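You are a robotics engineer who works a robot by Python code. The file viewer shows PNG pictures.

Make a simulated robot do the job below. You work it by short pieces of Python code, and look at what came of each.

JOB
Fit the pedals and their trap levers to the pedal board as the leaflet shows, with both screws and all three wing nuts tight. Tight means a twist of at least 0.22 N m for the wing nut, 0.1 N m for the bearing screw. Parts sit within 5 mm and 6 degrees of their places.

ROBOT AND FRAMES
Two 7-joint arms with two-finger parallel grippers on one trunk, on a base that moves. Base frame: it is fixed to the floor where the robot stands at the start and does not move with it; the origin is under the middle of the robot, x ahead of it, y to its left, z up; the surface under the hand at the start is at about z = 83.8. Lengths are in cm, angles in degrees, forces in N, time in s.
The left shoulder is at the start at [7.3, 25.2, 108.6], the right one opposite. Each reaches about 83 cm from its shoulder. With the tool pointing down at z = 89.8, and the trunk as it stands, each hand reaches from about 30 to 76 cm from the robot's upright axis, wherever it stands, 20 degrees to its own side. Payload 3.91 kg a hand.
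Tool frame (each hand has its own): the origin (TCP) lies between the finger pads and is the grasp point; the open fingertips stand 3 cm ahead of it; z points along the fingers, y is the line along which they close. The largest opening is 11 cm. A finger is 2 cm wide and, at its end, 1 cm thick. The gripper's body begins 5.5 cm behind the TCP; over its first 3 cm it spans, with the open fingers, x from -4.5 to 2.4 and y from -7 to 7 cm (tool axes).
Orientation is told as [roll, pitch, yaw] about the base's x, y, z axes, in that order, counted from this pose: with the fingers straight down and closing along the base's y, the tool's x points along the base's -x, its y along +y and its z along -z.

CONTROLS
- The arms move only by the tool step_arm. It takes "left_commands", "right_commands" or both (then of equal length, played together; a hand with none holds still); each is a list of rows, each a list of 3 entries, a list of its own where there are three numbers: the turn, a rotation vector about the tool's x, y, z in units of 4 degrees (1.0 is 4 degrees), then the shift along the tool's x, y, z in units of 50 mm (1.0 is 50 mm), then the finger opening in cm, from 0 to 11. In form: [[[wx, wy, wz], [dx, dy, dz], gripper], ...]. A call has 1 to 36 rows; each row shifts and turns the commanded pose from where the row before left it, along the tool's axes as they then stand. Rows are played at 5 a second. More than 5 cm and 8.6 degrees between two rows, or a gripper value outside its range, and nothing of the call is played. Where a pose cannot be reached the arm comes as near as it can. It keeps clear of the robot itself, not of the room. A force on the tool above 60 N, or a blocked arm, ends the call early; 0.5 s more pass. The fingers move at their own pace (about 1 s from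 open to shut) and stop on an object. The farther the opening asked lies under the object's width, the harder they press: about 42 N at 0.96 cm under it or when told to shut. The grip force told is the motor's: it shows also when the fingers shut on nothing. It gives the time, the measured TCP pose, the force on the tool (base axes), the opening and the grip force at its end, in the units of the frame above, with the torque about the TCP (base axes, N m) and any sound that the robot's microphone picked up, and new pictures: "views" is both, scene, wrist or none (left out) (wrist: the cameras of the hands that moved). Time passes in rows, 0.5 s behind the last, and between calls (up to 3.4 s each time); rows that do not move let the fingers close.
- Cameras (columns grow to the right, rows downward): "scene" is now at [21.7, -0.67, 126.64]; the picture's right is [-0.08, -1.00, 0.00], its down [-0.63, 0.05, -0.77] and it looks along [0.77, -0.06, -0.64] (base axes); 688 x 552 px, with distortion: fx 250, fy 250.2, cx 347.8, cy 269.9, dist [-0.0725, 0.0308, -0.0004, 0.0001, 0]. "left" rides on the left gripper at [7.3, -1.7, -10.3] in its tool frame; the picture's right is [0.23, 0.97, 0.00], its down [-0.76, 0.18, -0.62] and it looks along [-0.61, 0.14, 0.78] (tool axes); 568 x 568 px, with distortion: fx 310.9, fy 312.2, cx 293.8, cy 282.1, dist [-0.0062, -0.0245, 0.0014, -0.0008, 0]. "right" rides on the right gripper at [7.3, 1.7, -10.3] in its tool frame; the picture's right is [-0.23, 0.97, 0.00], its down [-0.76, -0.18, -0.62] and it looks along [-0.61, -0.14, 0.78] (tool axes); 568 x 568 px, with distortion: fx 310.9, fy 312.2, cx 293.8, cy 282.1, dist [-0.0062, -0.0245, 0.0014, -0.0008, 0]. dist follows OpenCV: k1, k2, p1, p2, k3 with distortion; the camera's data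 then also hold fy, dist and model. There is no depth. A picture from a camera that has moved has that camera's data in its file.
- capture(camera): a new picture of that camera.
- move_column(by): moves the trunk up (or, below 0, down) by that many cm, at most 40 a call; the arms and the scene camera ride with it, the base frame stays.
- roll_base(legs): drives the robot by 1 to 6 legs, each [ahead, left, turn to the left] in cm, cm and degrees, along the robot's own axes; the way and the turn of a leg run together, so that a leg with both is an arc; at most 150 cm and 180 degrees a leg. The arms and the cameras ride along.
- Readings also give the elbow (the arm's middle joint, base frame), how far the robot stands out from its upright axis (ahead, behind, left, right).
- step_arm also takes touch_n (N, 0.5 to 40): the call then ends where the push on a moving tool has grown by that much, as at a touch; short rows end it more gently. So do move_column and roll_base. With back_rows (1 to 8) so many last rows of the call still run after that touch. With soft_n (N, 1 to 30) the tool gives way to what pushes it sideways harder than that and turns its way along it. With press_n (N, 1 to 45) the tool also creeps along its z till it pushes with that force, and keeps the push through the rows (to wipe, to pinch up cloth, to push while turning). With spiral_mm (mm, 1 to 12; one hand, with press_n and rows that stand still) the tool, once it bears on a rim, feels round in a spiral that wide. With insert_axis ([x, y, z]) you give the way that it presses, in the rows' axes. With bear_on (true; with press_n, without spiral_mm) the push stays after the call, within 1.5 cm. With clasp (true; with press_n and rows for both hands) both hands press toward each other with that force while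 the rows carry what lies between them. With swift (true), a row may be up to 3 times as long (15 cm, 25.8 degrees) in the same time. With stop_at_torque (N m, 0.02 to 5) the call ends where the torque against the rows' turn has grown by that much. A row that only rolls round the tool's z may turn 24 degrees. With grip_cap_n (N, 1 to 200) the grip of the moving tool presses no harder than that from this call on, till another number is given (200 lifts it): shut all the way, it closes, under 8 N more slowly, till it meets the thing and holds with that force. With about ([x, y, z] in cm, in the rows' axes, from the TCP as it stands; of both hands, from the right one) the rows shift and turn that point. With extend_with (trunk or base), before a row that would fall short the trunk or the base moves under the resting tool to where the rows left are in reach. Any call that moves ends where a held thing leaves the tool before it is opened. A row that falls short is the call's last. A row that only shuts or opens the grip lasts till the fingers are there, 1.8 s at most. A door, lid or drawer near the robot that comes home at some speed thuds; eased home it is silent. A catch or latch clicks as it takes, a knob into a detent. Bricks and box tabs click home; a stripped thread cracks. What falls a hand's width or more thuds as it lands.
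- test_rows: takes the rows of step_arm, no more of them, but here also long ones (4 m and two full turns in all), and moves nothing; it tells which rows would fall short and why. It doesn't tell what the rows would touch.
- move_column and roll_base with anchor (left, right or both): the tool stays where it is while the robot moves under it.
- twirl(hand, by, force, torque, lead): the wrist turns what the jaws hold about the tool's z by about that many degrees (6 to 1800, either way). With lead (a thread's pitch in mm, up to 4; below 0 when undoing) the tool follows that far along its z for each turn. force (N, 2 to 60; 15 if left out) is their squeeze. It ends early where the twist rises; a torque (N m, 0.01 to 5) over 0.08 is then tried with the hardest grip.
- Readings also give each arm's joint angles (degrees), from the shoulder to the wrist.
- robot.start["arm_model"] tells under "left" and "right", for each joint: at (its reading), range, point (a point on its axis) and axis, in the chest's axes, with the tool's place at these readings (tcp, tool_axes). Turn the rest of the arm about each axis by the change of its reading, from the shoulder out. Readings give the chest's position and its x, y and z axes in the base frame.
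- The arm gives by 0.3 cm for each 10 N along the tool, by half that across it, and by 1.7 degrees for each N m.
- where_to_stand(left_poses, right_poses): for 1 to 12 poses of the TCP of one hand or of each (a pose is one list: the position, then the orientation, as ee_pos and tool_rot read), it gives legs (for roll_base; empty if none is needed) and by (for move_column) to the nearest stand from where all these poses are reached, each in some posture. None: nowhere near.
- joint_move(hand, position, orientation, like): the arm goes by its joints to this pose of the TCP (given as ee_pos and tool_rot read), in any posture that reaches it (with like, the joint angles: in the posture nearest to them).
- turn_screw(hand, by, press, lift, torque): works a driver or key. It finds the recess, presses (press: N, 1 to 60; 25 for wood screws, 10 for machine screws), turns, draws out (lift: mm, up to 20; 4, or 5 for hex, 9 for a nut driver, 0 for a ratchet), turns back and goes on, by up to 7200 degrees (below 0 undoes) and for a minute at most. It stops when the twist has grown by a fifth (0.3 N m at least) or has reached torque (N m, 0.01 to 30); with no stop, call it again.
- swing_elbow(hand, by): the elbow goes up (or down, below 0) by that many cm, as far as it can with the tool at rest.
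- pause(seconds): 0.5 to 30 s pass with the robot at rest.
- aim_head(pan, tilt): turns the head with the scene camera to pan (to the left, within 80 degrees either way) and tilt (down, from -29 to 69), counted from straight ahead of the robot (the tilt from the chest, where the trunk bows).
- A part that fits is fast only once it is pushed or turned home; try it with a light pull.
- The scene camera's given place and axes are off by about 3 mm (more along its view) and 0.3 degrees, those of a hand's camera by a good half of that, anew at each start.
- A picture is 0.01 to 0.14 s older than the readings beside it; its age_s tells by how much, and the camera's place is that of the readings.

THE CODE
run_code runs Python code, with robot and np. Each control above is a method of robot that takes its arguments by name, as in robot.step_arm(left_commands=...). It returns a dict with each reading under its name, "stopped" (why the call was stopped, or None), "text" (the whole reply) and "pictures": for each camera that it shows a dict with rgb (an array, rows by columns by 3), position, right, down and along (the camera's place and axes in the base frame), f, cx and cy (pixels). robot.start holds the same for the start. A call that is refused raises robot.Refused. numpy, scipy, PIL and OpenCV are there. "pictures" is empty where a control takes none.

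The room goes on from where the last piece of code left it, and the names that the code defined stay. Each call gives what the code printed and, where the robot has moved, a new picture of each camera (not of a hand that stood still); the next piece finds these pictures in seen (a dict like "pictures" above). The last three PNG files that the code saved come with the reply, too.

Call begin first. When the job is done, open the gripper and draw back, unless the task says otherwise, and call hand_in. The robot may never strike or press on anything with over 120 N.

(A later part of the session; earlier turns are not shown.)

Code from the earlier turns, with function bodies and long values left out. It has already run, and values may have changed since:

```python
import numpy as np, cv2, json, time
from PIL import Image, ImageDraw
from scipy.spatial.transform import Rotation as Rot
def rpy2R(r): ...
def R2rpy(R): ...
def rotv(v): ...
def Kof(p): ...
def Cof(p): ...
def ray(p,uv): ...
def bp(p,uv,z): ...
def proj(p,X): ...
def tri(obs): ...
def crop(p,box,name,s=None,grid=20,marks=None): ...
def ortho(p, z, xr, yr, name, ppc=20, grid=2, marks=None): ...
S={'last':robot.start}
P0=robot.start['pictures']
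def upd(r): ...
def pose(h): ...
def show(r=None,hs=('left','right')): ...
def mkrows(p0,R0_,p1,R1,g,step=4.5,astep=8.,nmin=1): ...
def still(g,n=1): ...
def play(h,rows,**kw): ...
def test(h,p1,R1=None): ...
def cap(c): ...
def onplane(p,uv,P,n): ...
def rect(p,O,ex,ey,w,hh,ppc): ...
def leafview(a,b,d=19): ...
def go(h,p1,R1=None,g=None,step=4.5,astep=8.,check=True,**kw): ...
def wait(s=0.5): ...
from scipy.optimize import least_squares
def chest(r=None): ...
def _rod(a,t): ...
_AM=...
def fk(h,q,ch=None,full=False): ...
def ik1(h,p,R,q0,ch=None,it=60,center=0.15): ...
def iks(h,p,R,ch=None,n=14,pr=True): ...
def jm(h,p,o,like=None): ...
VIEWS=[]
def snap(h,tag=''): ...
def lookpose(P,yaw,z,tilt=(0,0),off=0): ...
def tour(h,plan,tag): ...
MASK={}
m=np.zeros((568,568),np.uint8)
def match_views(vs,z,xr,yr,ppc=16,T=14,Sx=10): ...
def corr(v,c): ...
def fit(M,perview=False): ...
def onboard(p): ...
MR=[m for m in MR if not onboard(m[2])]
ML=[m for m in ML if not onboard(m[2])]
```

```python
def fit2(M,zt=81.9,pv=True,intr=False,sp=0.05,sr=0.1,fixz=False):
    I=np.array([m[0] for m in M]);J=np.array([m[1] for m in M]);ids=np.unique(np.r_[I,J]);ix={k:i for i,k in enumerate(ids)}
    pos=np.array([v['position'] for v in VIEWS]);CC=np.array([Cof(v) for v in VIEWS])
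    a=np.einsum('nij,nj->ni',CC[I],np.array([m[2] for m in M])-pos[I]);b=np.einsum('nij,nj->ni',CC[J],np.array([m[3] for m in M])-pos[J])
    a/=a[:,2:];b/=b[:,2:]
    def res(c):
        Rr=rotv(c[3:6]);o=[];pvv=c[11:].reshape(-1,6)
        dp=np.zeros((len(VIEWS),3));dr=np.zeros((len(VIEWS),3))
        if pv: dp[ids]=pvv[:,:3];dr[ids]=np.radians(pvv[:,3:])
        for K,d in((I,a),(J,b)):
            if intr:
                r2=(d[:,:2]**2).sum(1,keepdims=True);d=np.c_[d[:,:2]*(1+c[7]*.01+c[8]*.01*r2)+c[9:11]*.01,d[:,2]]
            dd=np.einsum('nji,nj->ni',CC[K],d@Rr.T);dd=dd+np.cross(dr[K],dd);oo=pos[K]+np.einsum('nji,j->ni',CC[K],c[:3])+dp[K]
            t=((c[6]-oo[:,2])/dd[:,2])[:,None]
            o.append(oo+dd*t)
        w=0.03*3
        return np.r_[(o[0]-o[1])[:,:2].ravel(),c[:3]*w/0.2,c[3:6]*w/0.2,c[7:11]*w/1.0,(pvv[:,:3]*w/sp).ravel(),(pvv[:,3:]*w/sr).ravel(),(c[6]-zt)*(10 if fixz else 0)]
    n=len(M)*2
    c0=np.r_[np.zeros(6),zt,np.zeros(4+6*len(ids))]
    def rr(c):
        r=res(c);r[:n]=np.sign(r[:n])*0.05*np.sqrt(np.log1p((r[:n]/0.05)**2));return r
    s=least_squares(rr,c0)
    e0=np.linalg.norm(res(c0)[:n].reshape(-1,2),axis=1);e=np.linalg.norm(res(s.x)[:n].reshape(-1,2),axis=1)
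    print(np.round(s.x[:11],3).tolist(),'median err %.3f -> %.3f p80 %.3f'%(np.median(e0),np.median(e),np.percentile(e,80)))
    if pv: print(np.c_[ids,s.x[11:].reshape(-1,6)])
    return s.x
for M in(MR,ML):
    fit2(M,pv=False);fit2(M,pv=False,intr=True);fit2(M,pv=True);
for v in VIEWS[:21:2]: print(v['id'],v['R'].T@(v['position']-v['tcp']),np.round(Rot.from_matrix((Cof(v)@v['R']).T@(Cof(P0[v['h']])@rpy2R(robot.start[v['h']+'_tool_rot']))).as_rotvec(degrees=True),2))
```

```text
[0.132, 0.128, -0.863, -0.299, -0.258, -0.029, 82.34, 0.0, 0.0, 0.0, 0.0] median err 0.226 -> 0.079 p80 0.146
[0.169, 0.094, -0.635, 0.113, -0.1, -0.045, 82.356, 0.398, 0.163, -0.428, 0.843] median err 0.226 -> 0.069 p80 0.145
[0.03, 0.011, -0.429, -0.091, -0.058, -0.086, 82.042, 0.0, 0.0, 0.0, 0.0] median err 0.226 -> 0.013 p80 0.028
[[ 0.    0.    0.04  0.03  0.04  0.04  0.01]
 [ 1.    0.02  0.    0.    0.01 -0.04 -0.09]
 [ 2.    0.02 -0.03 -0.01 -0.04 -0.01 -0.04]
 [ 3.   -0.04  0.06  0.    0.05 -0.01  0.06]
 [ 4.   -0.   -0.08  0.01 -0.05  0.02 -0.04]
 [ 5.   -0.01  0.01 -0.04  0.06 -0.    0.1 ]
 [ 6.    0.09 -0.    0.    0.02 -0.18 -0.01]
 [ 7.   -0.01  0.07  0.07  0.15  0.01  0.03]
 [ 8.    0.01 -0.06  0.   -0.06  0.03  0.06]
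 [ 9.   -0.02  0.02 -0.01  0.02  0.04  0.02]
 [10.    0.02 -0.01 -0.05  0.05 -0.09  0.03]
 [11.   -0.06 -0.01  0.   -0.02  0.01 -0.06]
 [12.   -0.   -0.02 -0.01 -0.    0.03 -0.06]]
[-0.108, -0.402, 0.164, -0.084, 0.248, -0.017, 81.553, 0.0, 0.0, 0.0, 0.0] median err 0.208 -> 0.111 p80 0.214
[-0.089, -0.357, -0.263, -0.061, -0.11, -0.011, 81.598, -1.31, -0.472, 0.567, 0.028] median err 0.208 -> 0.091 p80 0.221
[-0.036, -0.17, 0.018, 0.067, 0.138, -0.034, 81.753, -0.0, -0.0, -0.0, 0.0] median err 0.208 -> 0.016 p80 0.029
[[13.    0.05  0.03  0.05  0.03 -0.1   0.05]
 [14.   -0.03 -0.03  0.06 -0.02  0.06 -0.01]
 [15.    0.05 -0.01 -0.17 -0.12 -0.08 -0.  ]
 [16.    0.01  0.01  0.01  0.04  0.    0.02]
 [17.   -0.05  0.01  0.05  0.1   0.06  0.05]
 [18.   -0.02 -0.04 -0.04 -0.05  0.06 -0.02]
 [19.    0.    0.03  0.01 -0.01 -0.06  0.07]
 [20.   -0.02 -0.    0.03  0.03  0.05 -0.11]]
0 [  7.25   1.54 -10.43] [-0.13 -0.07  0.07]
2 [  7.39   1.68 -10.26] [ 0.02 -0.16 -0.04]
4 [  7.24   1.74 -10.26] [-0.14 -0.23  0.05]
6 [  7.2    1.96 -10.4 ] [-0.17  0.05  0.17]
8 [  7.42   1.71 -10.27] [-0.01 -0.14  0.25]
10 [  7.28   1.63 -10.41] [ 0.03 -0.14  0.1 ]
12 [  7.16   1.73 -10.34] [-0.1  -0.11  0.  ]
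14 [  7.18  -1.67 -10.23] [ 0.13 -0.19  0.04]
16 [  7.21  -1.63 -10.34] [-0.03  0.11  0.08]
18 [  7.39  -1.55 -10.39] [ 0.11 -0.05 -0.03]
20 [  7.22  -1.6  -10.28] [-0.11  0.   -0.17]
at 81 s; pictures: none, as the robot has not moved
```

```python
CT={}
for h in('left','right'):
    vs=[v for v in VIEWS if v['h']==h]
    CT[h]=(np.mean([v['R'].T@(v['position']-v['tcp']) for v in vs],0),Rot.from_matrix([(Cof(v)@v['R']).T for v in vs]).mean().as_matrix())
    print(h,CT[h][0],np.std([v['R'].T@(v['position']-v['tcp']) for v in vs],0))
def tcpcam(v,w=1.):
    p=v['tcp']+v['R']@CT[v['h']][0];C=v['R']@CT[v['h']][1]
    C0=Cof(v).T;rv=Rot.from_matrix(C0.T@C).as_rotvec(degrees=True);C=C0@rotv(rv*w)
    return {**v,'position':v['position']*(1-w)+p*w,'right':C[:,0],'down':C[:,1],'along':C[:,2]}
V0=list(VIEWS)
def remap(M,Vn):
    out=[]
    for i,j,a,b in M:
        out.append((i,j,Vn[i]['position']+Cof(Vn[i]).T@Cof(V0[i])@(a-V0[i]['position']),Vn[j]['position']+Cof(Vn[j]).T@Cof(V0[j])@(b-V0[j]['position'])))
    return out
for w in(0,0.5,1):
    VIEWS=[tcpcam(v,w) for v in V0]
    print('w',w)
    for M in(MR,ML): fit2(remap(M,VIEWS),pv=False)
VIEWS=V0
for k in range(3):
    r=wait();c=cap('right');print(r['right_ee_pos'],r['right_tool_rot'],c['position'],c['along'])
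```

```text
left [  7.21  -1.68 -10.28] [0.08 0.09 0.08]
right [  7.26   1.7  -10.32] [0.08 0.11 0.09]
w 0
[0.138, 0.123, -0.849, -0.297, -0.272, -0.023, 82.331, 0.0, 0.0, 0.0, 0.0] median err 0.225 -> 0.080 p80 0.147
[-0.103, -0.402, 0.168, -0.081, 0.241, -0.025, 81.549, 0.0, 0.0, 0.0, 0.0] median err 0.208 -> 0.111 p80 0.213
w 0.5
[0.061, -0.092, -0.401, -0.224, -0.212, 0.227, 81.952, 0.0, 0.0, 0.0, 0.0] median err 0.190 -> 0.067 p80 0.117
[0.013, -0.247, -0.072, -0.125, -0.036, 0.112, 81.755, 0.0, 0.0, 0.0, 0.0] median err 0.172 -> 0.072 p80 0.116
w 1
[-0.038, -0.211, -0.099, -0.113, -0.023, 0.304, 81.667, 0.0, 0.0, 0.0, 0.0] median err 0.174 -> 0.109 p80 0.156
[0.155, -0.197, -0.177, -0.159, -0.376, 0.218, 81.864, 0.0, 0.0, 0.0, 0.0] median err 0.195 -> 0.087 p80 0.156
[40.95, -31.96, 100.87] [-0.2, -9.7, -0.3] [ 32.16 -30.15 109.84] [ 0.73 -0.15 -0.67]
[40.95, -31.96, 100.87] [-0.2, -9.7, -0.3] [ 32.16 -30.15 109.84] [ 0.73 -0.15 -0.67]
[40.95, -31.96, 100.87] [-0.2, -9.7, -0.3] [ 32.16 -30.15 109.84] [ 0.73 -0.15 -0.67]
at 83 s; pictures: scene
```

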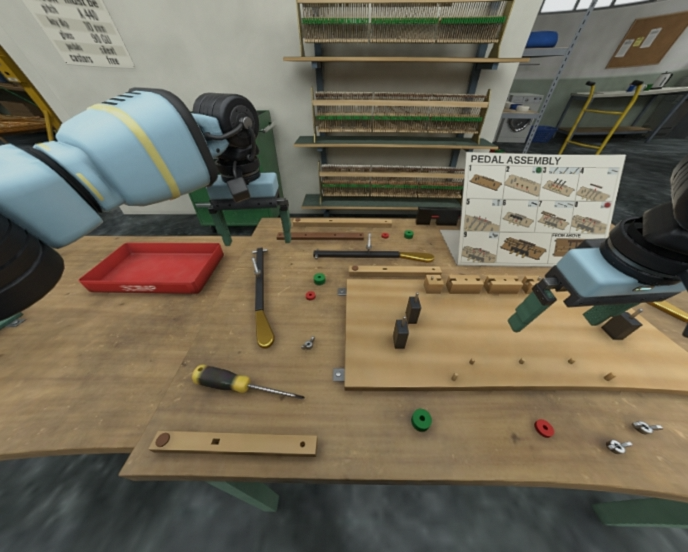

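```python
Q={0:[12.5, 118.3, -6.1, 64.7, 126.0, -79.9, -25.2],1:[9.4, 122.5, -10.1, 62.5, 133.7, -78.0, 15.9],2:[-15.7, 122.4, 4.2, 31.0, 146.6, -95.8, 35.3],3:[9.2, 111.1, 9.2, 63.4, 113.3, -87.3, -66.4],4:[8.4, 108.6, 14.0, 63.5, 109.7, -89.8, -110.5],5:[52.6, 100.9, -14.8, 84.1, 93.5, -90.1, -144.3],
6:[58.2, 109.0, -23.8, 107.5, 107.3, -89.6, -80.9],7:[45.4, 109.0, -10.2, 123.0, 108.5, -84.4, -17.0],8:[24.5, 118.2, 4.7, 125.3, 112.2, -72.4, 34.4],9:[34.0, 122.9, -8.2, 119.2, 117.9, -71.1, 71.3],10:[33.0, 129.8, -17.2, 112.7, 124.5, -65.2, 107.8],11:[63.7, 125.0, -30.4, 112.4, 111.4, -73.3, 34.0],12:[17.9, 130.2, 18.4, 128.7, 115.3, -61.2, 47.0],
13:[132.7, 33.5, -90.0, 109.8, -78.3, 93.1, -103.6],14:[134.3, 33.3, -92.1, 109.7, -77.6, 91.5, -58.5],15:[136.6, 33.4, -94.9, 109.7, -76.0, 89.2, -14.3],16:[140.7, 33.2, -99.5, 109.9, -73.8, 85.9, 29.8],17:[145.1, 19.7, -92.1, 108.3, -74.5, 101.4, -33.1],18:[129.4, 33.8, -86.1, 109.8, -79.9, 95.4, -138.1],19:[143.7, 18.8, -93.8, 117.4, -81.9, 100.4, -81.8],20:[132.5, 12.2, -91.9, 47.8, -82.0, 98.2, -144.3]}
for v in VIEWS:
    v['q']=Q[v['id']];v['ch']=chest();v['fp'],v['fR']=fk(v['h'],v['q'],v['ch'])
    cp=v['position']-v['R']@CT[v['h']][0]
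    print(v['id'],v['tcp']-v['fp'],cp-v['fp'],Rot.from_matrix(v['R']@v['fR'].T).as_rotvec(degrees=True),Rot.from_matrix(Cof(v).T@CT[v['h']][1].T@v['fR'].T).as_rotvec(degrees=True))
Vn=[tcpcam({**v,'tcp':v['fp'],'R':v['fR']},1) for v in V0]
VIEWS=Vn
for M in(MR,ML): fit2(remap(M,VIEWS),pv=False)
VIEWS=V0
```

```text
0 [-0.07  0.17 -0.11] [-0.06  0.01 -0.  ] [-0.03 -0.01  0.05] [0.04 0.   0.08]
1 [-0.09  0.18 -0.16] [-0.05  0.11 -0.11] [ 0.14  0.06 -0.04] [0.03 0.12 0.08]
2 [ 0.01  0.05 -0.23] [-0.03  0.18 -0.27] [ 0.13  0.15 -0.07] [0.04 0.2  0.09]
3 [-0.1   0.06  0.29] [-0.01  0.01  0.25] [-0.01 -0.25  0.09] [-0.   -0.1  -0.09]
4 [-0.03  0.1   0.29] [-0.08  0.12  0.23] [-0.18 -0.27  0.01] [-0.02 -0.2   0.07]
5 [-0.01  0.08 -0.05] [-0.08  0.04  0.04] [ 0.04  0.04 -0.02] [-0.07 -0.12 -0.14]
6 [ 0.01  0.01 -0.2 ] [-0.25  0.07 -0.12] [ 0.1  -0.05 -0.06] [-0.03  0.05 -0.12]
7 [0.04 0.07 0.01] [ 0.02 -0.04 -0.24] [-0.05 -0.08 -0.05] [-0.17 -0.04 -0.11]
8 [ 0.03  0.15 -0.11] [-0.13  0.16 -0.16] [0.07 0.16 0.09] [ 0.    0.1  -0.05]
9 [-0.03  0.13  0.15] [-0.08  0.02  0.12] [ 0.13 -0.01 -0.05] [ 0.11 -0.09  0.01]
10 [0.   0.04 0.1 ] [-0.06  0.07  0.19] [ 0.04 -0.22 -0.04] [-0.01 -0.12 -0.04]
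11 [-0.11 -0.04  0.03] [-0.04  0.05  0.09] [-0.02 -0.03  0.02] [-0.03 -0.06  0.08]
12 [-0.21  0.02 -0.02] [-0.11  0.05  0.01] [-0.07  0.02 -0.05] [-0.05 -0.01  0.06]
13 [-0.07  0.17  0.04] [-0.12  0.07 -0.06] [-0.07 -0.1  -0.12] [-0.   -0.05 -0.06]
14 [-0.07  0.1   0.27] [-0.05  0.13  0.23] [ 0.   -0.06  0.02] [ 0.02 -0.28 -0.02]
15 [-0.03  0.02  0.46] [-0.07  0.13  0.57] [ 0.   -0.3  -0.07] [ 0.14 -0.2  -0.05]
16 [-0.03  0.18  0.09] [-0.06  0.14  0.15] [ 0.09 -0.03  0.03] [-0.02 -0.1  -0.04]
17 [-0.09  0.03 -0.08] [ 0.01  0.08 -0.11] [ 0.16 -0.09  0.08] [-0.03 -0.12  0.01]
18 [0.06 0.04 0.3 ] [-0.02  0.25  0.42] [ 0.07 -0.22 -0.04] [-0.04 -0.18 -0.01]
19 [-0.17  0.12  0.06] [-0.12  0.   -0.05] [-0.07  0.01  0.11] [ 0.05  0.02 -0.02]
20 [-0.09 -0.03 -0.1 ] [-0.1   0.05 -0.1 ] [-0.16 -0.02 -0.04] [-0.06  0.    0.14]
[0.273, -0.262, -0.24, -0.19, -0.492, -0.231, 81.672, 0.0, 0.0, 0.0, 0.0] median err 0.258 -> 0.083 p80 0.170
[-0.091, 0.247, -0.54, 0.135, 0.282, -0.207, 82.107, 0.0, 0.0, 0.0, 0.0] median err 0.221 -> 0.080 p80 0.209
at 83 s; pictures: none, as the robot has not moved
```

```python
VIEWS=[tcpcam(v,0.5) for v in V0]
MR2=remap(MR,VIEWS);ML2=remap(ML,VIEWS)
xR=fit2(MR2,sp=0.045,sr=0.05);xL=fit2(ML2,sp=0.045,sr=0.05)
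for zt in(81.8,82.0):
    print(zt);
    for M in(MR2,ML2):
        import io,contextlib
        with contextlib.redirect_stdout(io.StringIO()): x=fit2(M,zt=zt,fixz=True,sp=0.045,sr=0.05)
        print(np.round(x[:7],3).tolist(),np.abs(x[11:]).mean())
VIEWS=V0
```

```text
[0.026, -0.071, -0.333, -0.131, -0.053, -0.052, 81.929, -0.0, -0.0, -0.0, 0.0] median err 0.190 -> 0.013 p80 0.026
[[ 0.    0.    0.    0.04 -0.    0.01  0.02]
 [ 1.    0.04 -0.03  0.03 -0.02 -0.03 -0.02]
 [ 2.    0.01 -0.   -0.02  0.01  0.    0.02]
 [ 3.   -0.01  0.05 -0.03  0.03  0.01 -0.03]
 [ 4.   -0.03 -0.05 -0.01 -0.01  0.01 -0.02]
 [ 5.    0.01  0.01 -0.03  0.01 -0.02  0.03]
 [ 6.    0.05  0.    0.01  0.01 -0.03 -0.01]
 [ 7.   -0.02  0.04  0.03  0.03  0.01  0.01]
 [ 8.   -0.04 -0.06  0.02 -0.04  0.02 -0.  ]
 [ 9.   -0.01 -0.01 -0.02  0.    0.    0.02]
 [10.    0.02  0.02 -0.03  0.03 -0.02  0.01]
 [11.   -0.05  0.03  0.02 -0.   -0.01 -0.01]
 [12.    0.03 -0.01 -0.01  0.01 -0.01 -0.  ]]
[-0.021, -0.173, -0.01, 0.065, 0.042, 0.05, 81.736, 0.0, -0.0, -0.0, -0.0] median err 0.172 -> 0.016 p80 0.030
[[13.    0.05  0.01  0.02  0.   -0.03  0.05]
 [14.   -0.01 -0.02  0.05 -0.01 -0.   -0.02]
 [15.    0.03  0.02 -0.13 -0.02 -0.01  0.  ]
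 [16.    0.   -0.03  0.02 -0.01  0.01 -0.01]
 [17.   -0.02  0.02  0.03  0.01  0.02  0.01]
 [18.   -0.05  0.    0.   -0.01  0.04  0.01]
 [19.    0.02 -0.01 -0.01 -0.01 -0.04 -0.01]
 [20.   -0.02  0.02  0.02  0.03  0.02 -0.03]]
81.8
[0.026, -0.147, -0.235, -0.133, -0.057, -0.043, 81.801] 0.019391763906289952
[-0.02, -0.132, -0.058, 0.065, 0.043, 0.049, 81.8] 0.021776144070774533
82.0
[0.025, -0.028, -0.387, -0.131, -0.051, -0.057, 82.0] 0.01894556907762556
[-0.018, -0.005, -0.207, 0.065, 0.047, 0.046, 81.998] 0.024575028786881725
at 83 s; pictures: none, as the robot has not moved
```

```python
CC_={'right':np.array([0.026,-0.147,-0.235,-0.133,-0.057,-0.043]),'left':np.array([-0.02,-0.132,-0.058,0.065,0.043,0.049])}
RAW=list(V0)
def fixv(v):
    h=v['h']
    if h=='scene': return v
    u=tcpcam(v,0.5)
    # best TCP estimate
    R=Cof(u).T@CT[h][1].T; u['R']=R; u['tcp']=u['position']-R@CT[h][0]
    return corr(u,CC_[h])
VIEWS=[fixv(v) for v in RAW]
def snap(h,tag=''):
    r=robot.capture(camera=h); p=dict(r['pictures'][h])
    if h!='scene':
        p['tcp'],p['R']=pose(h); p['w']=S['last'][h+'_grip_width']
    p['h']=h;p['tag']=tag;p['id']=len(VIEWS);RAW.append(p);p=fixv(p);VIEWS.append(p); return p
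go('left',[52,22,104],[0,0,0])
for by in(5,5,5):
    r=upd(robot.move_column(by=by));print(r['stopped'],r['chest position'],r['chest axes'][0],r['trunk travel left (down, up)'],r['stands out'],r['left_ee_pos'],r['right_ee_pos'])
print(np.linalg.norm(np.diff(_AM['left']['pt'],axis=0),axis=1),np.linalg.norm(_AM['left']['tcp']-_AM['left']['pt'][5]),np.linalg.norm(_AM['left']['pt'][3]-_AM['left']['pt'][1]),np.linalg.norm(_AM['left']['pt'][3]-_AM['left']['pt'][5]))
```

```text
  off left [0.15 0.24 0.2 ] 0.4
None [4.73, -0.1, 114.41] [0.8911, 0.0, -0.4537] [-40.0, 11.4] [57.2, 29.2, 51.6, 58.8] [52.15, 22.04, 109.01] [41.19, -31.86, 105.99]
None [2.94, 0.06, 119.93] [0.9355, 0.0, -0.3532] [-45.0, 6.4] [57.4, 28.0, 50.6, 58.4] [52.09, 22.09, 113.79] [41.17, -31.84, 110.79]
None [-0.32, -0.0, 125.17] [0.983, 0.0, -0.1837] [-50.0, 1.4] [57.6, 28.0, 48.9, 57.1] [52.24, 22.03, 118.87] [41.14, -31.94, 115.87]
[ 7.    9.98 23.49 10.27 20.89  5.49] 18.998773644632962 33.41456867894602 30.865051433619872
at 88 s; pictures: scene, right, left
```

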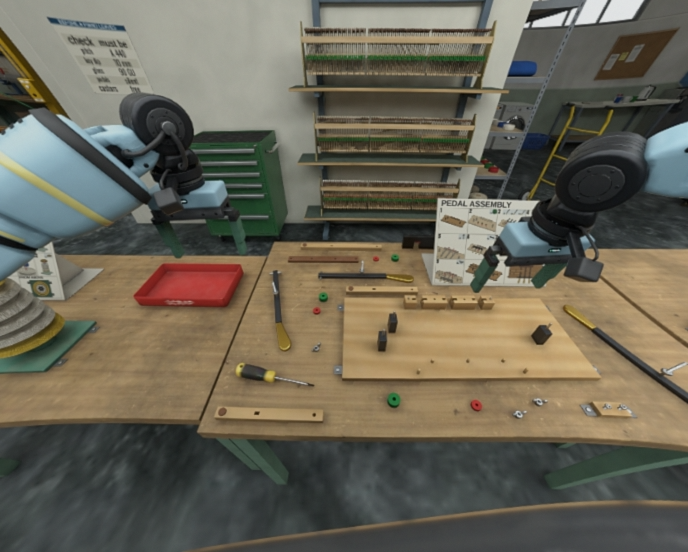

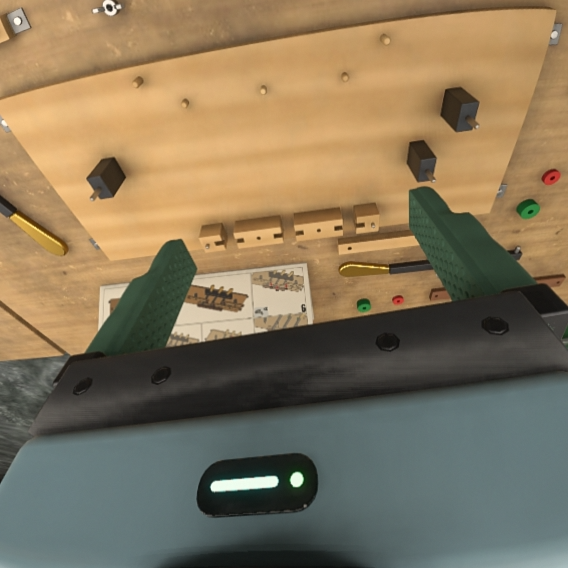

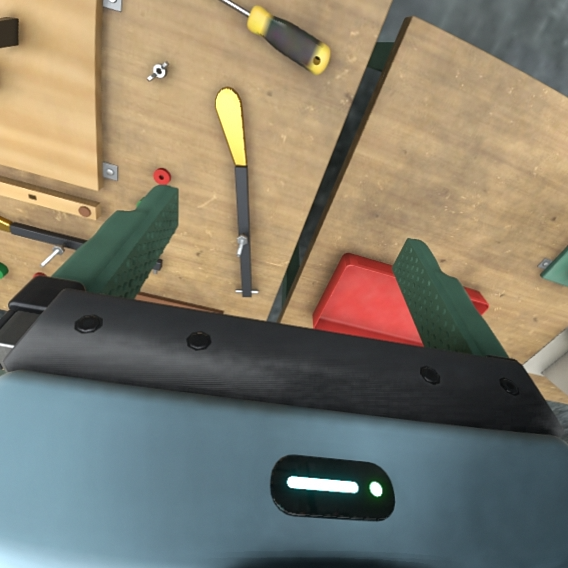

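```python
vr=snap('right','high');vl=snap('left','high')
ortho(vr,83.8,(30,75),(-75,5),'a.png',ppc=16,grid=5)
r=upd(robot.move_column(by=-12));print(r['stopped'],r['chest position'],r['chest axes'][0],r['trunk travel left (down, up)'])
go('right',[44,-32,106],[0,0,0])
r=upd(robot.roll_base(legs=[[6,-15,-5.5]]));print(r['text'])
```

```text
None [5.14, -0.02, 112.45] [0.8779, 0.0, -0.4789] [-38.0, 13.4]
time_s: 93.0
left_ee_pos: [59.14, 1.86, 107.28]
left_tool_rot: [0.1, 0.1, -5.2]
left_force: [-0.3, -0.4, -0.1]
left_moment: [0.02, -0.01, -0.02]
left_grip_width: 10.99
left_grasp_force: 0.1
left_joint angles: [119.0, 38.4, -64.9, 94.9, -87.3, 115.3, -122.6]
left_elbow: [43.71, 24.97, 112.83]
right_ee_pos: [45.89, -51.14, 105.98]
right_tool_rot: [0.3, 0.0, -5.1]
right_force: [-0.6, 0.1, -0.2]
right_moment: [0.0, -0.01, 0.0]
right_grip_width: 11.0
right_grasp_force: 0.0
right_joint angles: [3.3, 131.6, 30.6, 113.7, 124.2, -74.6, 39.0]
right_elbow: [19.71, -65.75, 131.23]
trunk travel left (down, up): [-37.9, 13.5]
robot x, y, heading: [5.31, -15.46, -5.6]
stands out: [57.3, 29.8, 51.5, 57.3]
chest position: [10.26, -15.74, 112.38]
chest axes: [[0.8738, -0.0827, -0.4791], [0.0944, 0.9955, 0.0004], [0.477, -0.0455, 0.8777]]
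head pan, tilt: [-4.9, 40.1]
at 93 s; pictures: scene, right, left, a.png
```

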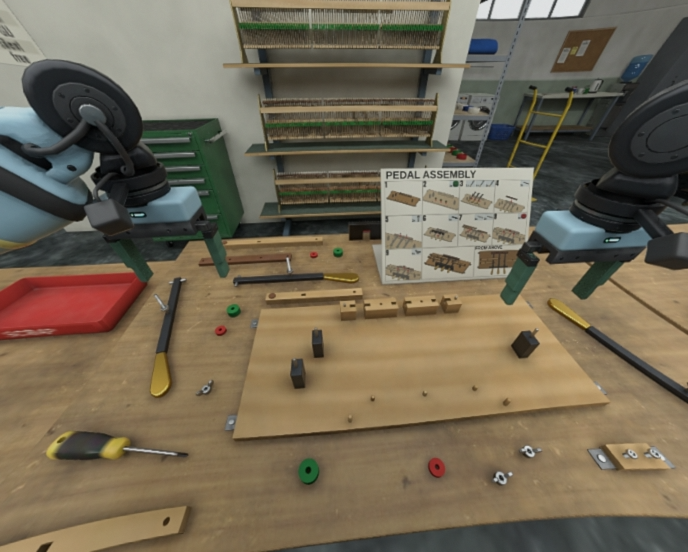

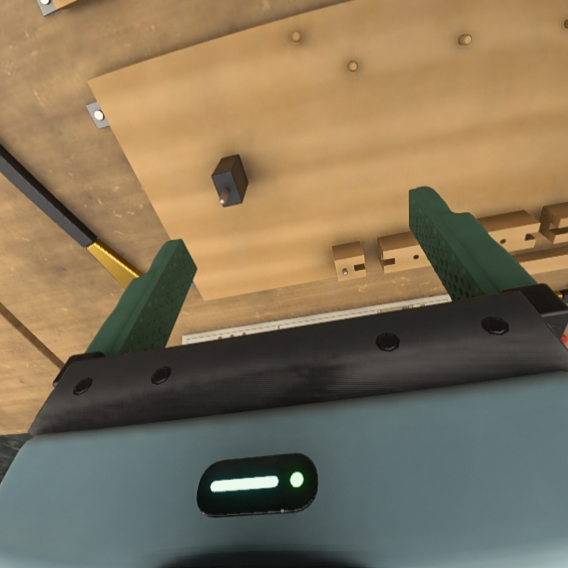

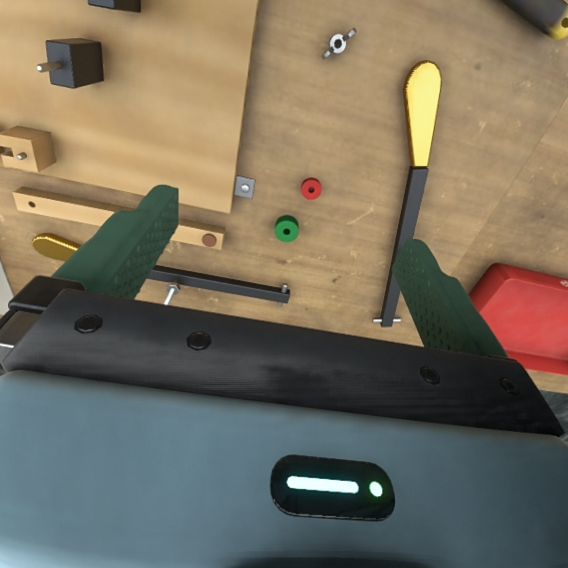

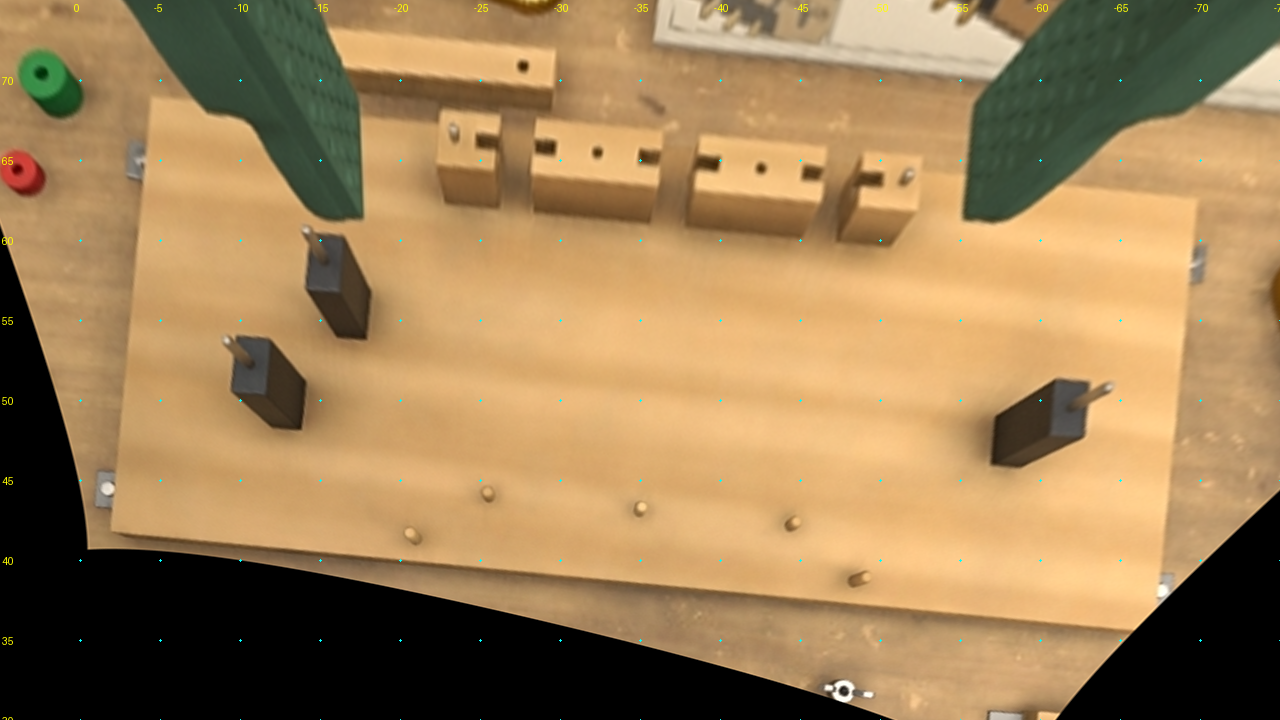

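```python
go('left',[52,12,104],[0,0,-5.5])
Y0=-5.5
for P,yaw in [([44,-45,96],Y0),([46,-27,97],Y0),([60,-28,97],Y0),([59,-45,97],Y0),([58,-38,96],Y0+80),([48,-55,98],Y0+45)]:
    go('right',P,[0,0,yaw]);wait();v=snap('right','board');print(v['id'])
def mosaic(ims,name,cols=2):
    ims=[np.array(i) for i in ims];H=max(i.shape[0] for i in ims);W=max(i.shape[1] for i in ims)
    rows=-(-len(ims)//cols);M=np.zeros((rows*H,cols*W,3),np.uint8)
    for k,i in enumerate(ims): M[k//cols*H:k//cols*H+i.shape[0],k%cols*W:k%cols*W+i.shape[1]]=i
    Image.fromarray(M).save(name)
mosaic([v['rgb'][:350] for v in VIEWS[-6:]],'a.png')
```

```text
23
Traceback (most recent call last):
  File "code25", line 5, in <module>
    go('right',P,[0,0,yaw]);wait();v=snap('right','board');print(v['id'])
    ~~^^^^^^^^^^^^^^^^^^^^^
RuntimeError: right hand would fall short: row 5 (row 5: joint 2 at its end (1 is at the shoulder); short by 2.7 cm and 0.0 degrees; another posture of the arm reaches the last pose; with extend_with the robot looks for a place from which the rows are in reach)
at 96 s; pictures: scene, right, left
```

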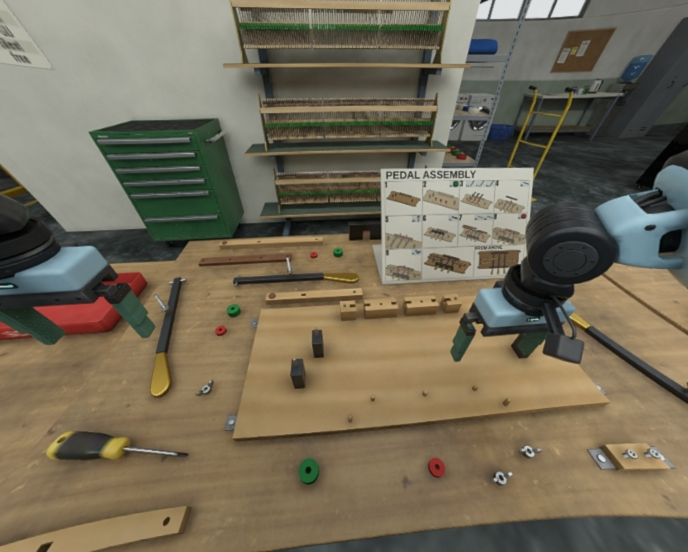

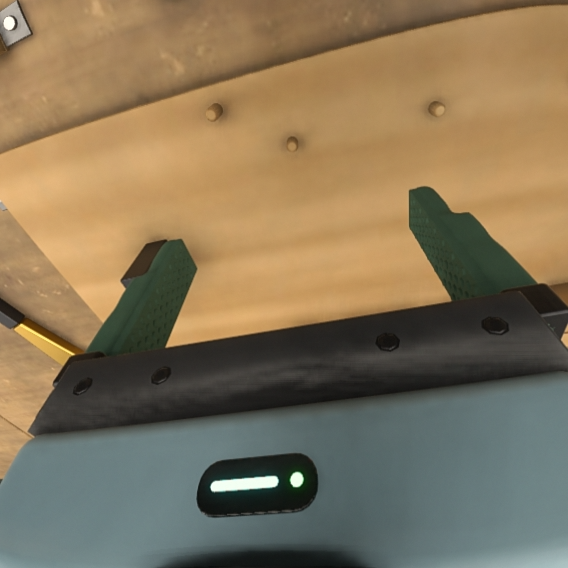

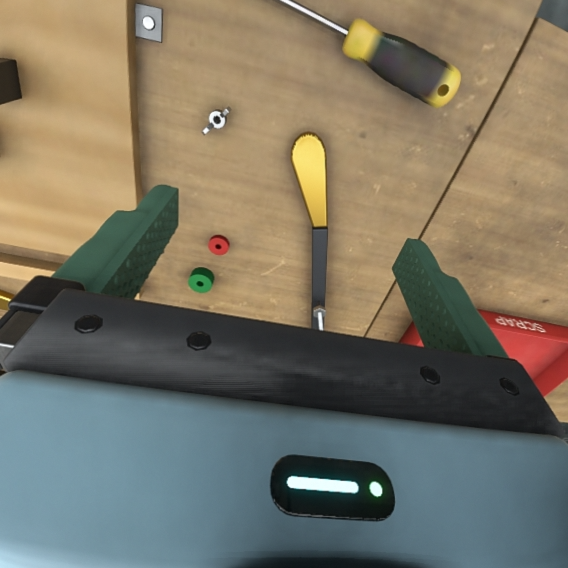

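```python
for t in ([46,-27,97],[44,-35,88],[62,-35,90],[45,-55,90],[36,-13,86]):
    print(t);iks('right',t,[0,0,-5.5],n=20)
print('left');
for t in ([52,12,104],[50,0,86]):
    print(t);iks('left',t,[0,0,-5.5],n=20)
```

```text
[46, -27, 97]
   margin 28 [131.  28. -95. 116. -80.  86. -93.] elbow [ 38. -57. 118.]
   margin 28 [129.  28. -94. 116.  99. -87.  87.] elbow [ 38. -57. 117.]
[44, -35, 88]
   margin 20 [116.  43. -96. 124.  84. -85.  82.] elbow [ 34. -64. 110.]
   margin 20 [118.  43. -98. 124. -95.  83. -98.] elbow [ 34. -64. 111.]
   margin 6 [-44. 141.  61. 124.  92. -68.  82.] elbow [ 34. -62. 118.]
[62, -35, 90]
   margin 31 [ 121.   26.  -97.   80.  -87.   84. -126.] elbow [ 39. -56. 112.]
   margin 28 [117.  27. -92.  80.  89. -87.  54.] elbow [ 39. -56. 110.]
[45, -55, 90]
   margin 26 [ 111.   72.  -86.  118.  -93.   89. -134.] elbow [ 20. -73. 110.]
   margin 26 [-20. 118.  35. 118.  99. -67.  45.] elbow [ 21. -71. 121.]
   margin 25 [106.  72. -80. 118.  86. -90.  46.] elbow [ 20. -73. 109.]
   margin 1 [156. -22. 140. 118.  67.  47. 109.] elbow [ 37. -33. 129.]
   margin 0 [ 155.  -23.  139.  118. -112.  -49.  -72.] elbow [ 37. -32. 128.]
[36, -13, 86]
   margin 26 [ 116.    3. -100.  116.   84.  -82.  114.] elbow [ 43. -43. 110.]
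   margin 25 [ 119.    2. -102.  116.  -95.   79.  -66.] elbow [ 43. -42. 111.]
left
[52, 12, 104]
   margin 24 [-11. 123.  48. 115. 114. -83.  47.] elbow [ 31.  34. 126.]
   margin 14 [ 134.   63.  -88.  115.  -77.  101. -127.] elbow [ 34.  36. 116.]
   margin 14 [ 134.   63.  -88.  115.  103. -101.   53.] elbow [ 34.  36. 116.]
[50, 0, 86]
   margin 24 [112.  47. -94. 120.  82. -85.  73.] elbow [ 41.  29. 108.]
   margin 24 [ 115.   47.  -97.  120.  -97.   82. -107.] elbow [ 41.  29. 109.]
   margin 8 [-44. 139.  57. 120.  91. -65.  74.] elbow [ 42.  27. 118.]
   margin 7 [  82.   42.  -57.  120.   69. -108.   67.] elbow [38. 27. 97.]
at 96 s; pictures: none, as the robot has not moved
```

```python
go('right',[48,-52,106],[0,0,Y0])
o=iks('right',[50,-45,102],[0,0,Y0],n=20)
jm('right',[50,-45,102],[0,0,Y0],like=[125,50,-90,105,98,-95,55]);show()
def mosaic(ims,name,cols=2):
    ims=[np.array(i) for i in ims];H=max(i.shape[0] for i in ims);W=max(i.shape[1] for i in ims)
    rows=-(-len(ims)//cols);M=np.zeros((rows*H,cols*W,3),np.uint8)
    for k,i in enumerate(ims): M[k//cols*H:k//cols*H+i.shape[0],k%cols*W:k%cols*W+i.shape[1]]=i
    Image.fromarray(M).save(name)
for P,yaw in [([46,-27,97],Y0),([60,-28,97],Y0),([59,-45,97],Y0),([58,-38,96],Y0+80),([48,-55,98],Y0+45)]:
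    go('right',P,[0,0,yaw]);wait();v=snap('right','board');print(v['id'])
mosaic([v['rgb'][:350] for v in VIEWS[-6:]],'a.png')
```

```text
margin 19 [ 134.   52.  -92.  110.  -78.   96. -122.] elbow [ 29. -67. 117.]
   margin 18 [133.  52. -91. 110. 102. -97.  58.] elbow [ 29. -67. 117.]
   margin 15 [-24. 132.  59. 110. 112. -81.  53.] elbow [ 27. -66. 125.]
t 102.8 stopped: None
  left [52.16, 11.96, 103.85] [0.0, 0.1, -5.7] F [0.2, 0.7, 0.1] M [0.0, 0.03, -0.01] w 10.99 g 0.0 q [127.3, 63.2, -79.2, 115.1, -78.4, 104.9, -126.5] el [34.42, 35.8, 114.37]
  right [49.88, -44.97, 101.93] [0.1, 0.0, -5.4] F [-0.4, 0.4, 0.7] M [-0.03, 0.03, -0.01] w 11.0 g 0.0 q [127.2, 52.3, -83.6, 110.0, 99.4, -100.3, 58.8] el [29.79, -67.5, 114.98]
24
25
26
27
28
at 114 s; pictures: scene, right, a.png
```

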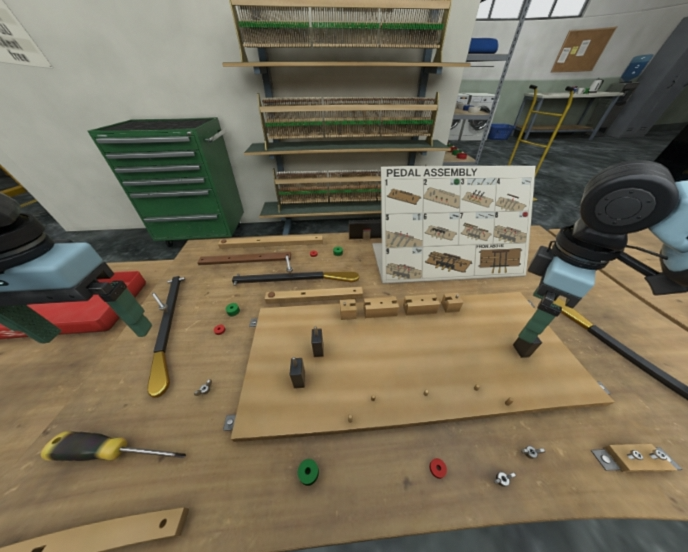

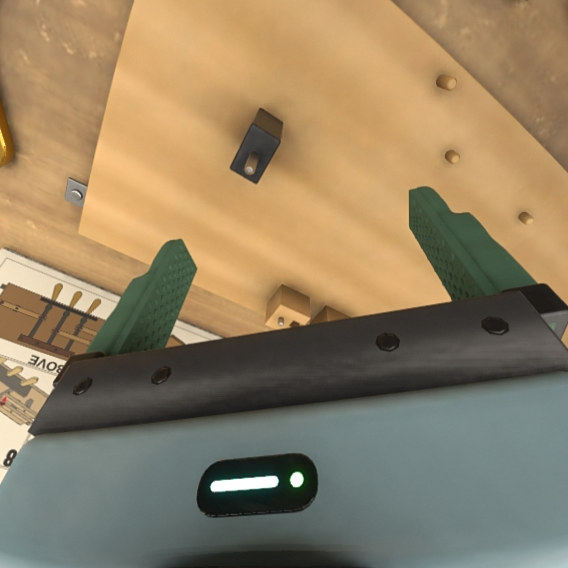

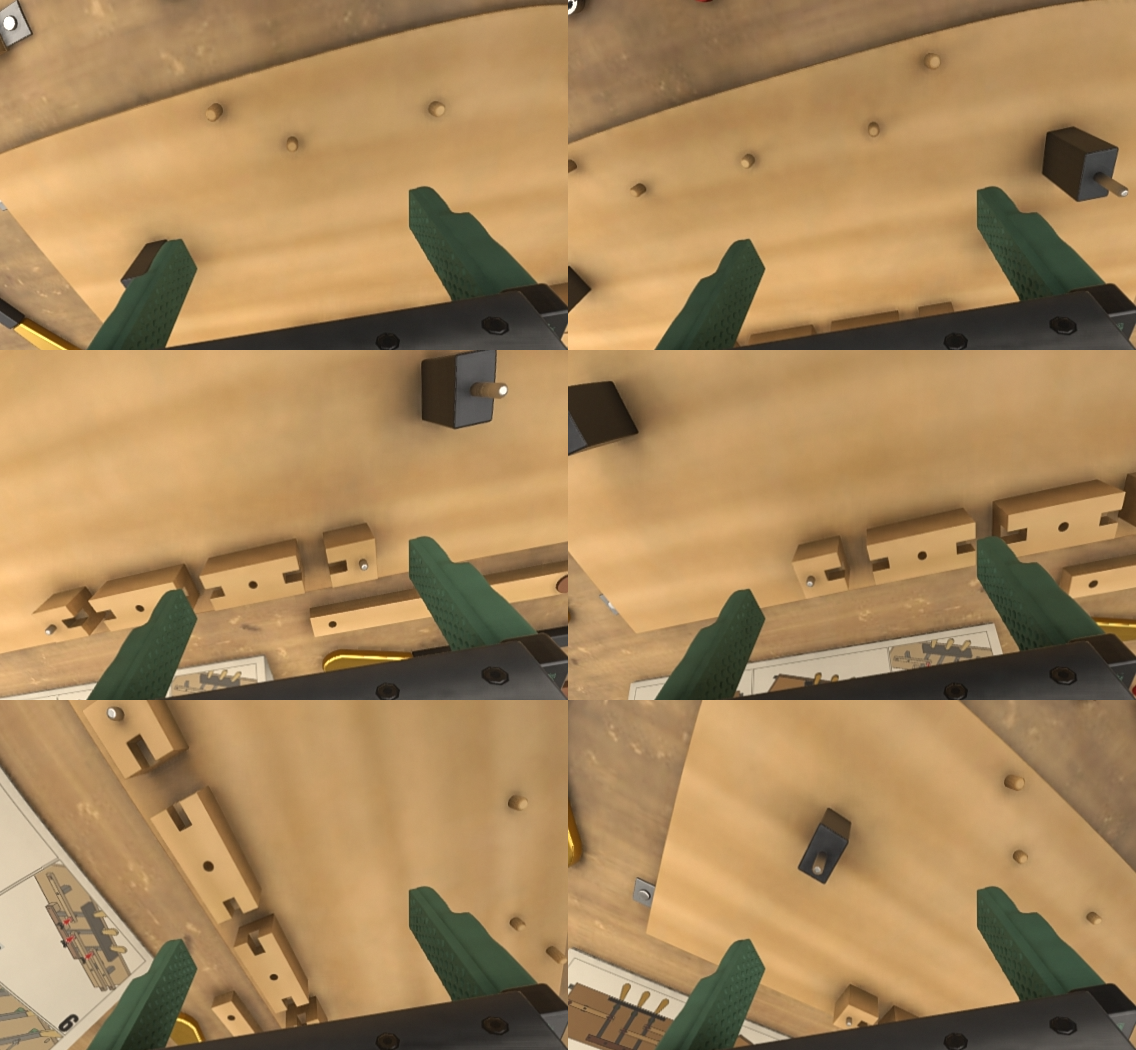

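```python
V=VIEWS
picks={'dowR':[(23,(215,113)),(28,(449,83)),(12,(77,145))],
'pegR':[(23,(292,145)),(28,(453,157)),(12,(148,167))],
'pegM':[(23,(437,109)),(24,(179,161)),(27,(519,224)),(28,(527,218)),(12,(256,150))],
'pegL':[(24,(305,130)),(27,(521,103)),(12,(371,133))],
'dowL':[(24,(365,61)),(12,(435,86))],
'holeL':[(25,(253,234.5)),(26,(495,177)),(27,(208,166))],
'holeR':[(25,(140,258)),(26,(354,205)),(27,(274,277))],
'pinL':[(25,(364,216)),(27,(113,14))],
'pinR':[(25,(49,281)),(26,(242,232)),(28,(281,322))],
}
def patches(items,name,hw=14,s=6,cols=7):
    ims=[]
    for v,uv,label,mk in items:
        x0,y0=int(round(uv[0]))-hw,int(round(uv[1]))-hw
        I=crop(v,(x0,y0,x0+2*hw+1,y0+2*hw+1),None,s=s,grid=0,marks=mk);ImageDraw.Draw(I).text((2,2),label,fill=(255,255,0));ims.append(I)
    mosaic(ims,name,cols)
F={};it=[]
for k,ob in picks.items():
    X,e=tri([(V[i],uv) for i,uv in ob]);F[k]=X;print(k,X,e)
    for i,uv in ob: it.append((V[i],uv,'%s %d'%(k,i),[proj(V[i],X)]))
patches(it,'a.png')
```

```text
dowR [ 38.66 -48.39  84.98] [[-2.5, 0.5], [0.5, 1.2], [1.1, -0.7]]
pegR [ 42.12 -44.49  84.31] [[-0.9, -0.4], [0.1, 0.4], [0.4, 0.1]]
pegM [ 43.33 -33.83  86.18] [[33.0, 4.4], [8.1, 7.3], [14.7, -94.0], [19.3, 20.5], [15.0, 11.0]]
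pegL [ 43.39 -28.14  81.98] [[-35.9, -4.3], [-14.0, 80.3], [-35.7, -10.2]]
dowL [ 41.31 -20.96  84.93] [[0.4, -0.5], [-0.4, 0.4]]
holeL [ 63.45 -35.35  84.92] [[-30.4, 4.8], [-58.4, 9.9], [39.8, 71.3]]
holeR [ 59.42 -38.73  92.94] [[-26.6, 12.7], [65.6, -9.2], [-14.6, -42.7]]
pinL [ 33.82 -30.51 150.11] [[8.1, -35.0], [-46.0, 2.3]]
pinR [ 61.18 -49.81  87.32] [[0.4, -0.3], [-0.6, -0.2], [-0.1, 0.4]]
at 114 s; pictures: a.png
```

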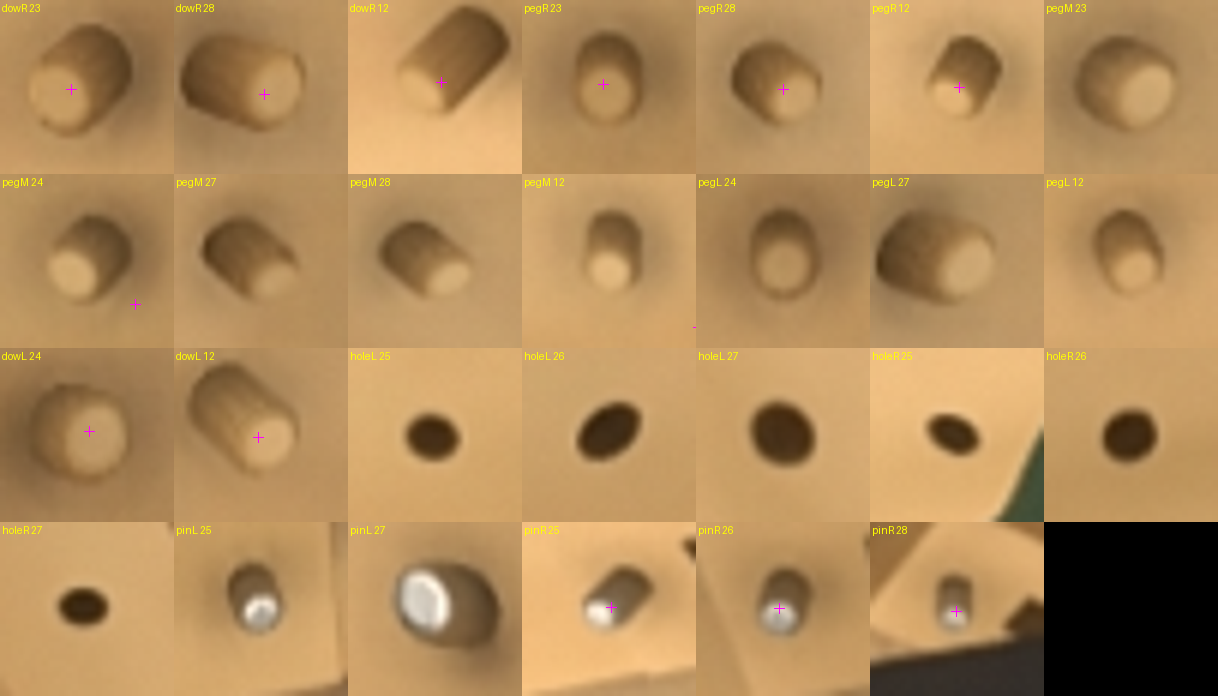

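```python
picks={'dowR':[(23,(210.3,114.3)),(28,(451.7,83.5)),(12,(74.7,145.7))],
'pegR':[(23,(291.5,146.5)),(28,(455,158.5)),(12,(147,168.7)),(27,(522.5,103.3))],
'pegM':[(23,(439.5,109.8)),(24,(176.5,163.2)),(27,(521.3,227.5)),(28,(529.3,220.7)),(12,(255.8,151.7))],
'pegL':[(24,(305,130.8)),(12,(371.3,134.3))],
'dowL':[(24,(366.3,61.7)),(12,(436,86.7))],
'holeL':[(25,(252.5,234.3)),(26,(495,176.5)),(27,(273.3,276.7))],
'holeR':[(25,(139.3,257.8)),(26,(353.7,205.2)),(27,(208,165.7))],
'pinR':[(25,(47.2,281.8)),(26,(241.2,233)),(28,(280.7,323.3)),(27,(111.2,12.8))]}
for k,ob in picks.items():
    X,e=tri([(V[i],uv) for i,uv in ob]);F[k]=X;print(k,X,e)
F['pinL']=bp(V[25],(363.8,216.7),F['pinR'][2]);print(F['pinL'])
for a,b in[('dowL','dowR'),('pegL','pegR'),('holeL','holeR'),('pinL','pinR')]:
    d=F[a]-F[b];print(a,np.degrees(np.arctan2(-d[0],d[1])),np.linalg.norm(d[:2]),(F[a]+F[b])/2)
d=(F['holeL']+F['holeR']+F['pinL']+F['pinR'])/4-(F['dowL']+F['dowR'])/2;print(np.degrees(np.arctan2(d[1],d[0])))
```

```text
dowR [ 38.6  -48.45  85.35] [[-0.4, -0.3], [-0.0, 0.0], [0.3, 0.2]]
pegR [ 42.43 -42.22  86.59] [[36.5, 0.8], [30.8, 27.4], [20.8, 9.2], [7.0, -132.5]]
pegM [ 43.34 -33.83  86.57] [[33.4, 5.2], [9.1, 7.3], [15.9, -95.8], [19.6, 20.4], [15.1, 11.9]]
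pegL [ 44.05 -25.57  84.31] [[0.2, -0.3], [-0.2, 0.3]]
dowL [ 41.36 -20.9   84.96] [[0.4, -0.6], [-0.5, 0.4]]
holeL [ 62.89 -32.18  86.8 ] [[0.1, 0.3], [-0.4, -0.3], [0.1, 0.3]]
holeR [ 61.96 -41.61  86.8 ] [[0.1, 0.3], [-0.4, -0.4], [0.0, 0.4]]
pinR [ 61.16 -49.83  87.49] [[0.6, 0.1], [-0.5, -0.1], [0.1, 0.3], [0.3, -0.4]]
[ 63.72 -23.99  87.49]
dowL -5.71834473290042 27.69109966258192 [ 39.98 -34.67  85.15]
pegL -5.565476074796834 16.72454703460128 [ 43.24 -33.9   85.45]
holeL -5.652151970255774 9.482837740802466 [ 62.43 -36.9   86.8 ]
pinL -5.659747844275157 25.968989590172576 [ 62.44 -36.91  87.49]
-5.674200973186003
at 114 s; pictures: none, as the robot has not moved
```

```python
picks['pegR']=picks['pegR'][:3]; picks['pegM'][2]=(27,(522.5,103.3)); picks['pegL'].append((27,(521.3,227.5)))
lib6=r'''
YB=-5.67; RB=rotv([0,0,YB]); OB=np.array([62.43,-36.90,0.])
def W(b): return np.array(b,float)@RB.T+OB      # board -> world
def Bf(w): return (np.array(w,float)-OB)@RB      # world -> board
def inB(v): return {**v,'position':Bf(v['position']),'right':RB.T@v['right'],'down':RB.T@v['down'],'along':RB.T@v['along']}
def orthoB(v,z,ur,vr,name,ppc=40,grid=1,marks=None): return ortho(inB(v),z,ur,vr,name,ppc,grid,marks)
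def RBt(yaw=0,roll=0,pitch=0): return RB@rpy2R([roll,pitch,yaw])
def poseB(h):
    p,R=pose(h); return Bf(p),R2rpy(RB.T@R)
'''
open('lib6.py','w').write(lib6); exec(lib6)
for k in('pegR','pegM','pegL'):
    X,e=tri([(V[i],uv) for i,uv in picks[k]]);F[k]=X;print(k,e)
for k in F:print(k,Bf(F[k]))
orthoB(V[25],86.8,(-4,3),(-3,16),'a.png',ppc=60);orthoB(V[27],86.8,(-4,3),(-14,5),'b.png',ppc=60)
mosaic([Image.open('a.png'),Image.open('b.png')],'a.png',1)
import os;os.remove('b.png')
```

```text
pegR [[-0.5, -0.7], [-0.1, 0.2], [0.3, 0.3]]
pegM [[-0.5, 0.1], [-0.5, -0.7], [-0.1, 0.3], [-0.1, 0.1], [0.4, 0.4]]
pegL [[-0.2, -0.7], [0.6, 0.8], [-0.1, -0.6]]
dowR [-22.57 -13.85  85.35]
pegR [-19.47  -9.56  84.65]
pegM [-19.5   -0.07  84.65]
pegL [-19.52   9.44  84.67]
dowL [-22.54  13.84  84.96]
holeL [-0.01  4.75 86.8 ]
holeR [-0.   -4.74 86.8 ]
pinL [ 0.01 12.97 87.49]
pinR [  0.01 -13.    87.49]
at 114 s; pictures: a.png
```

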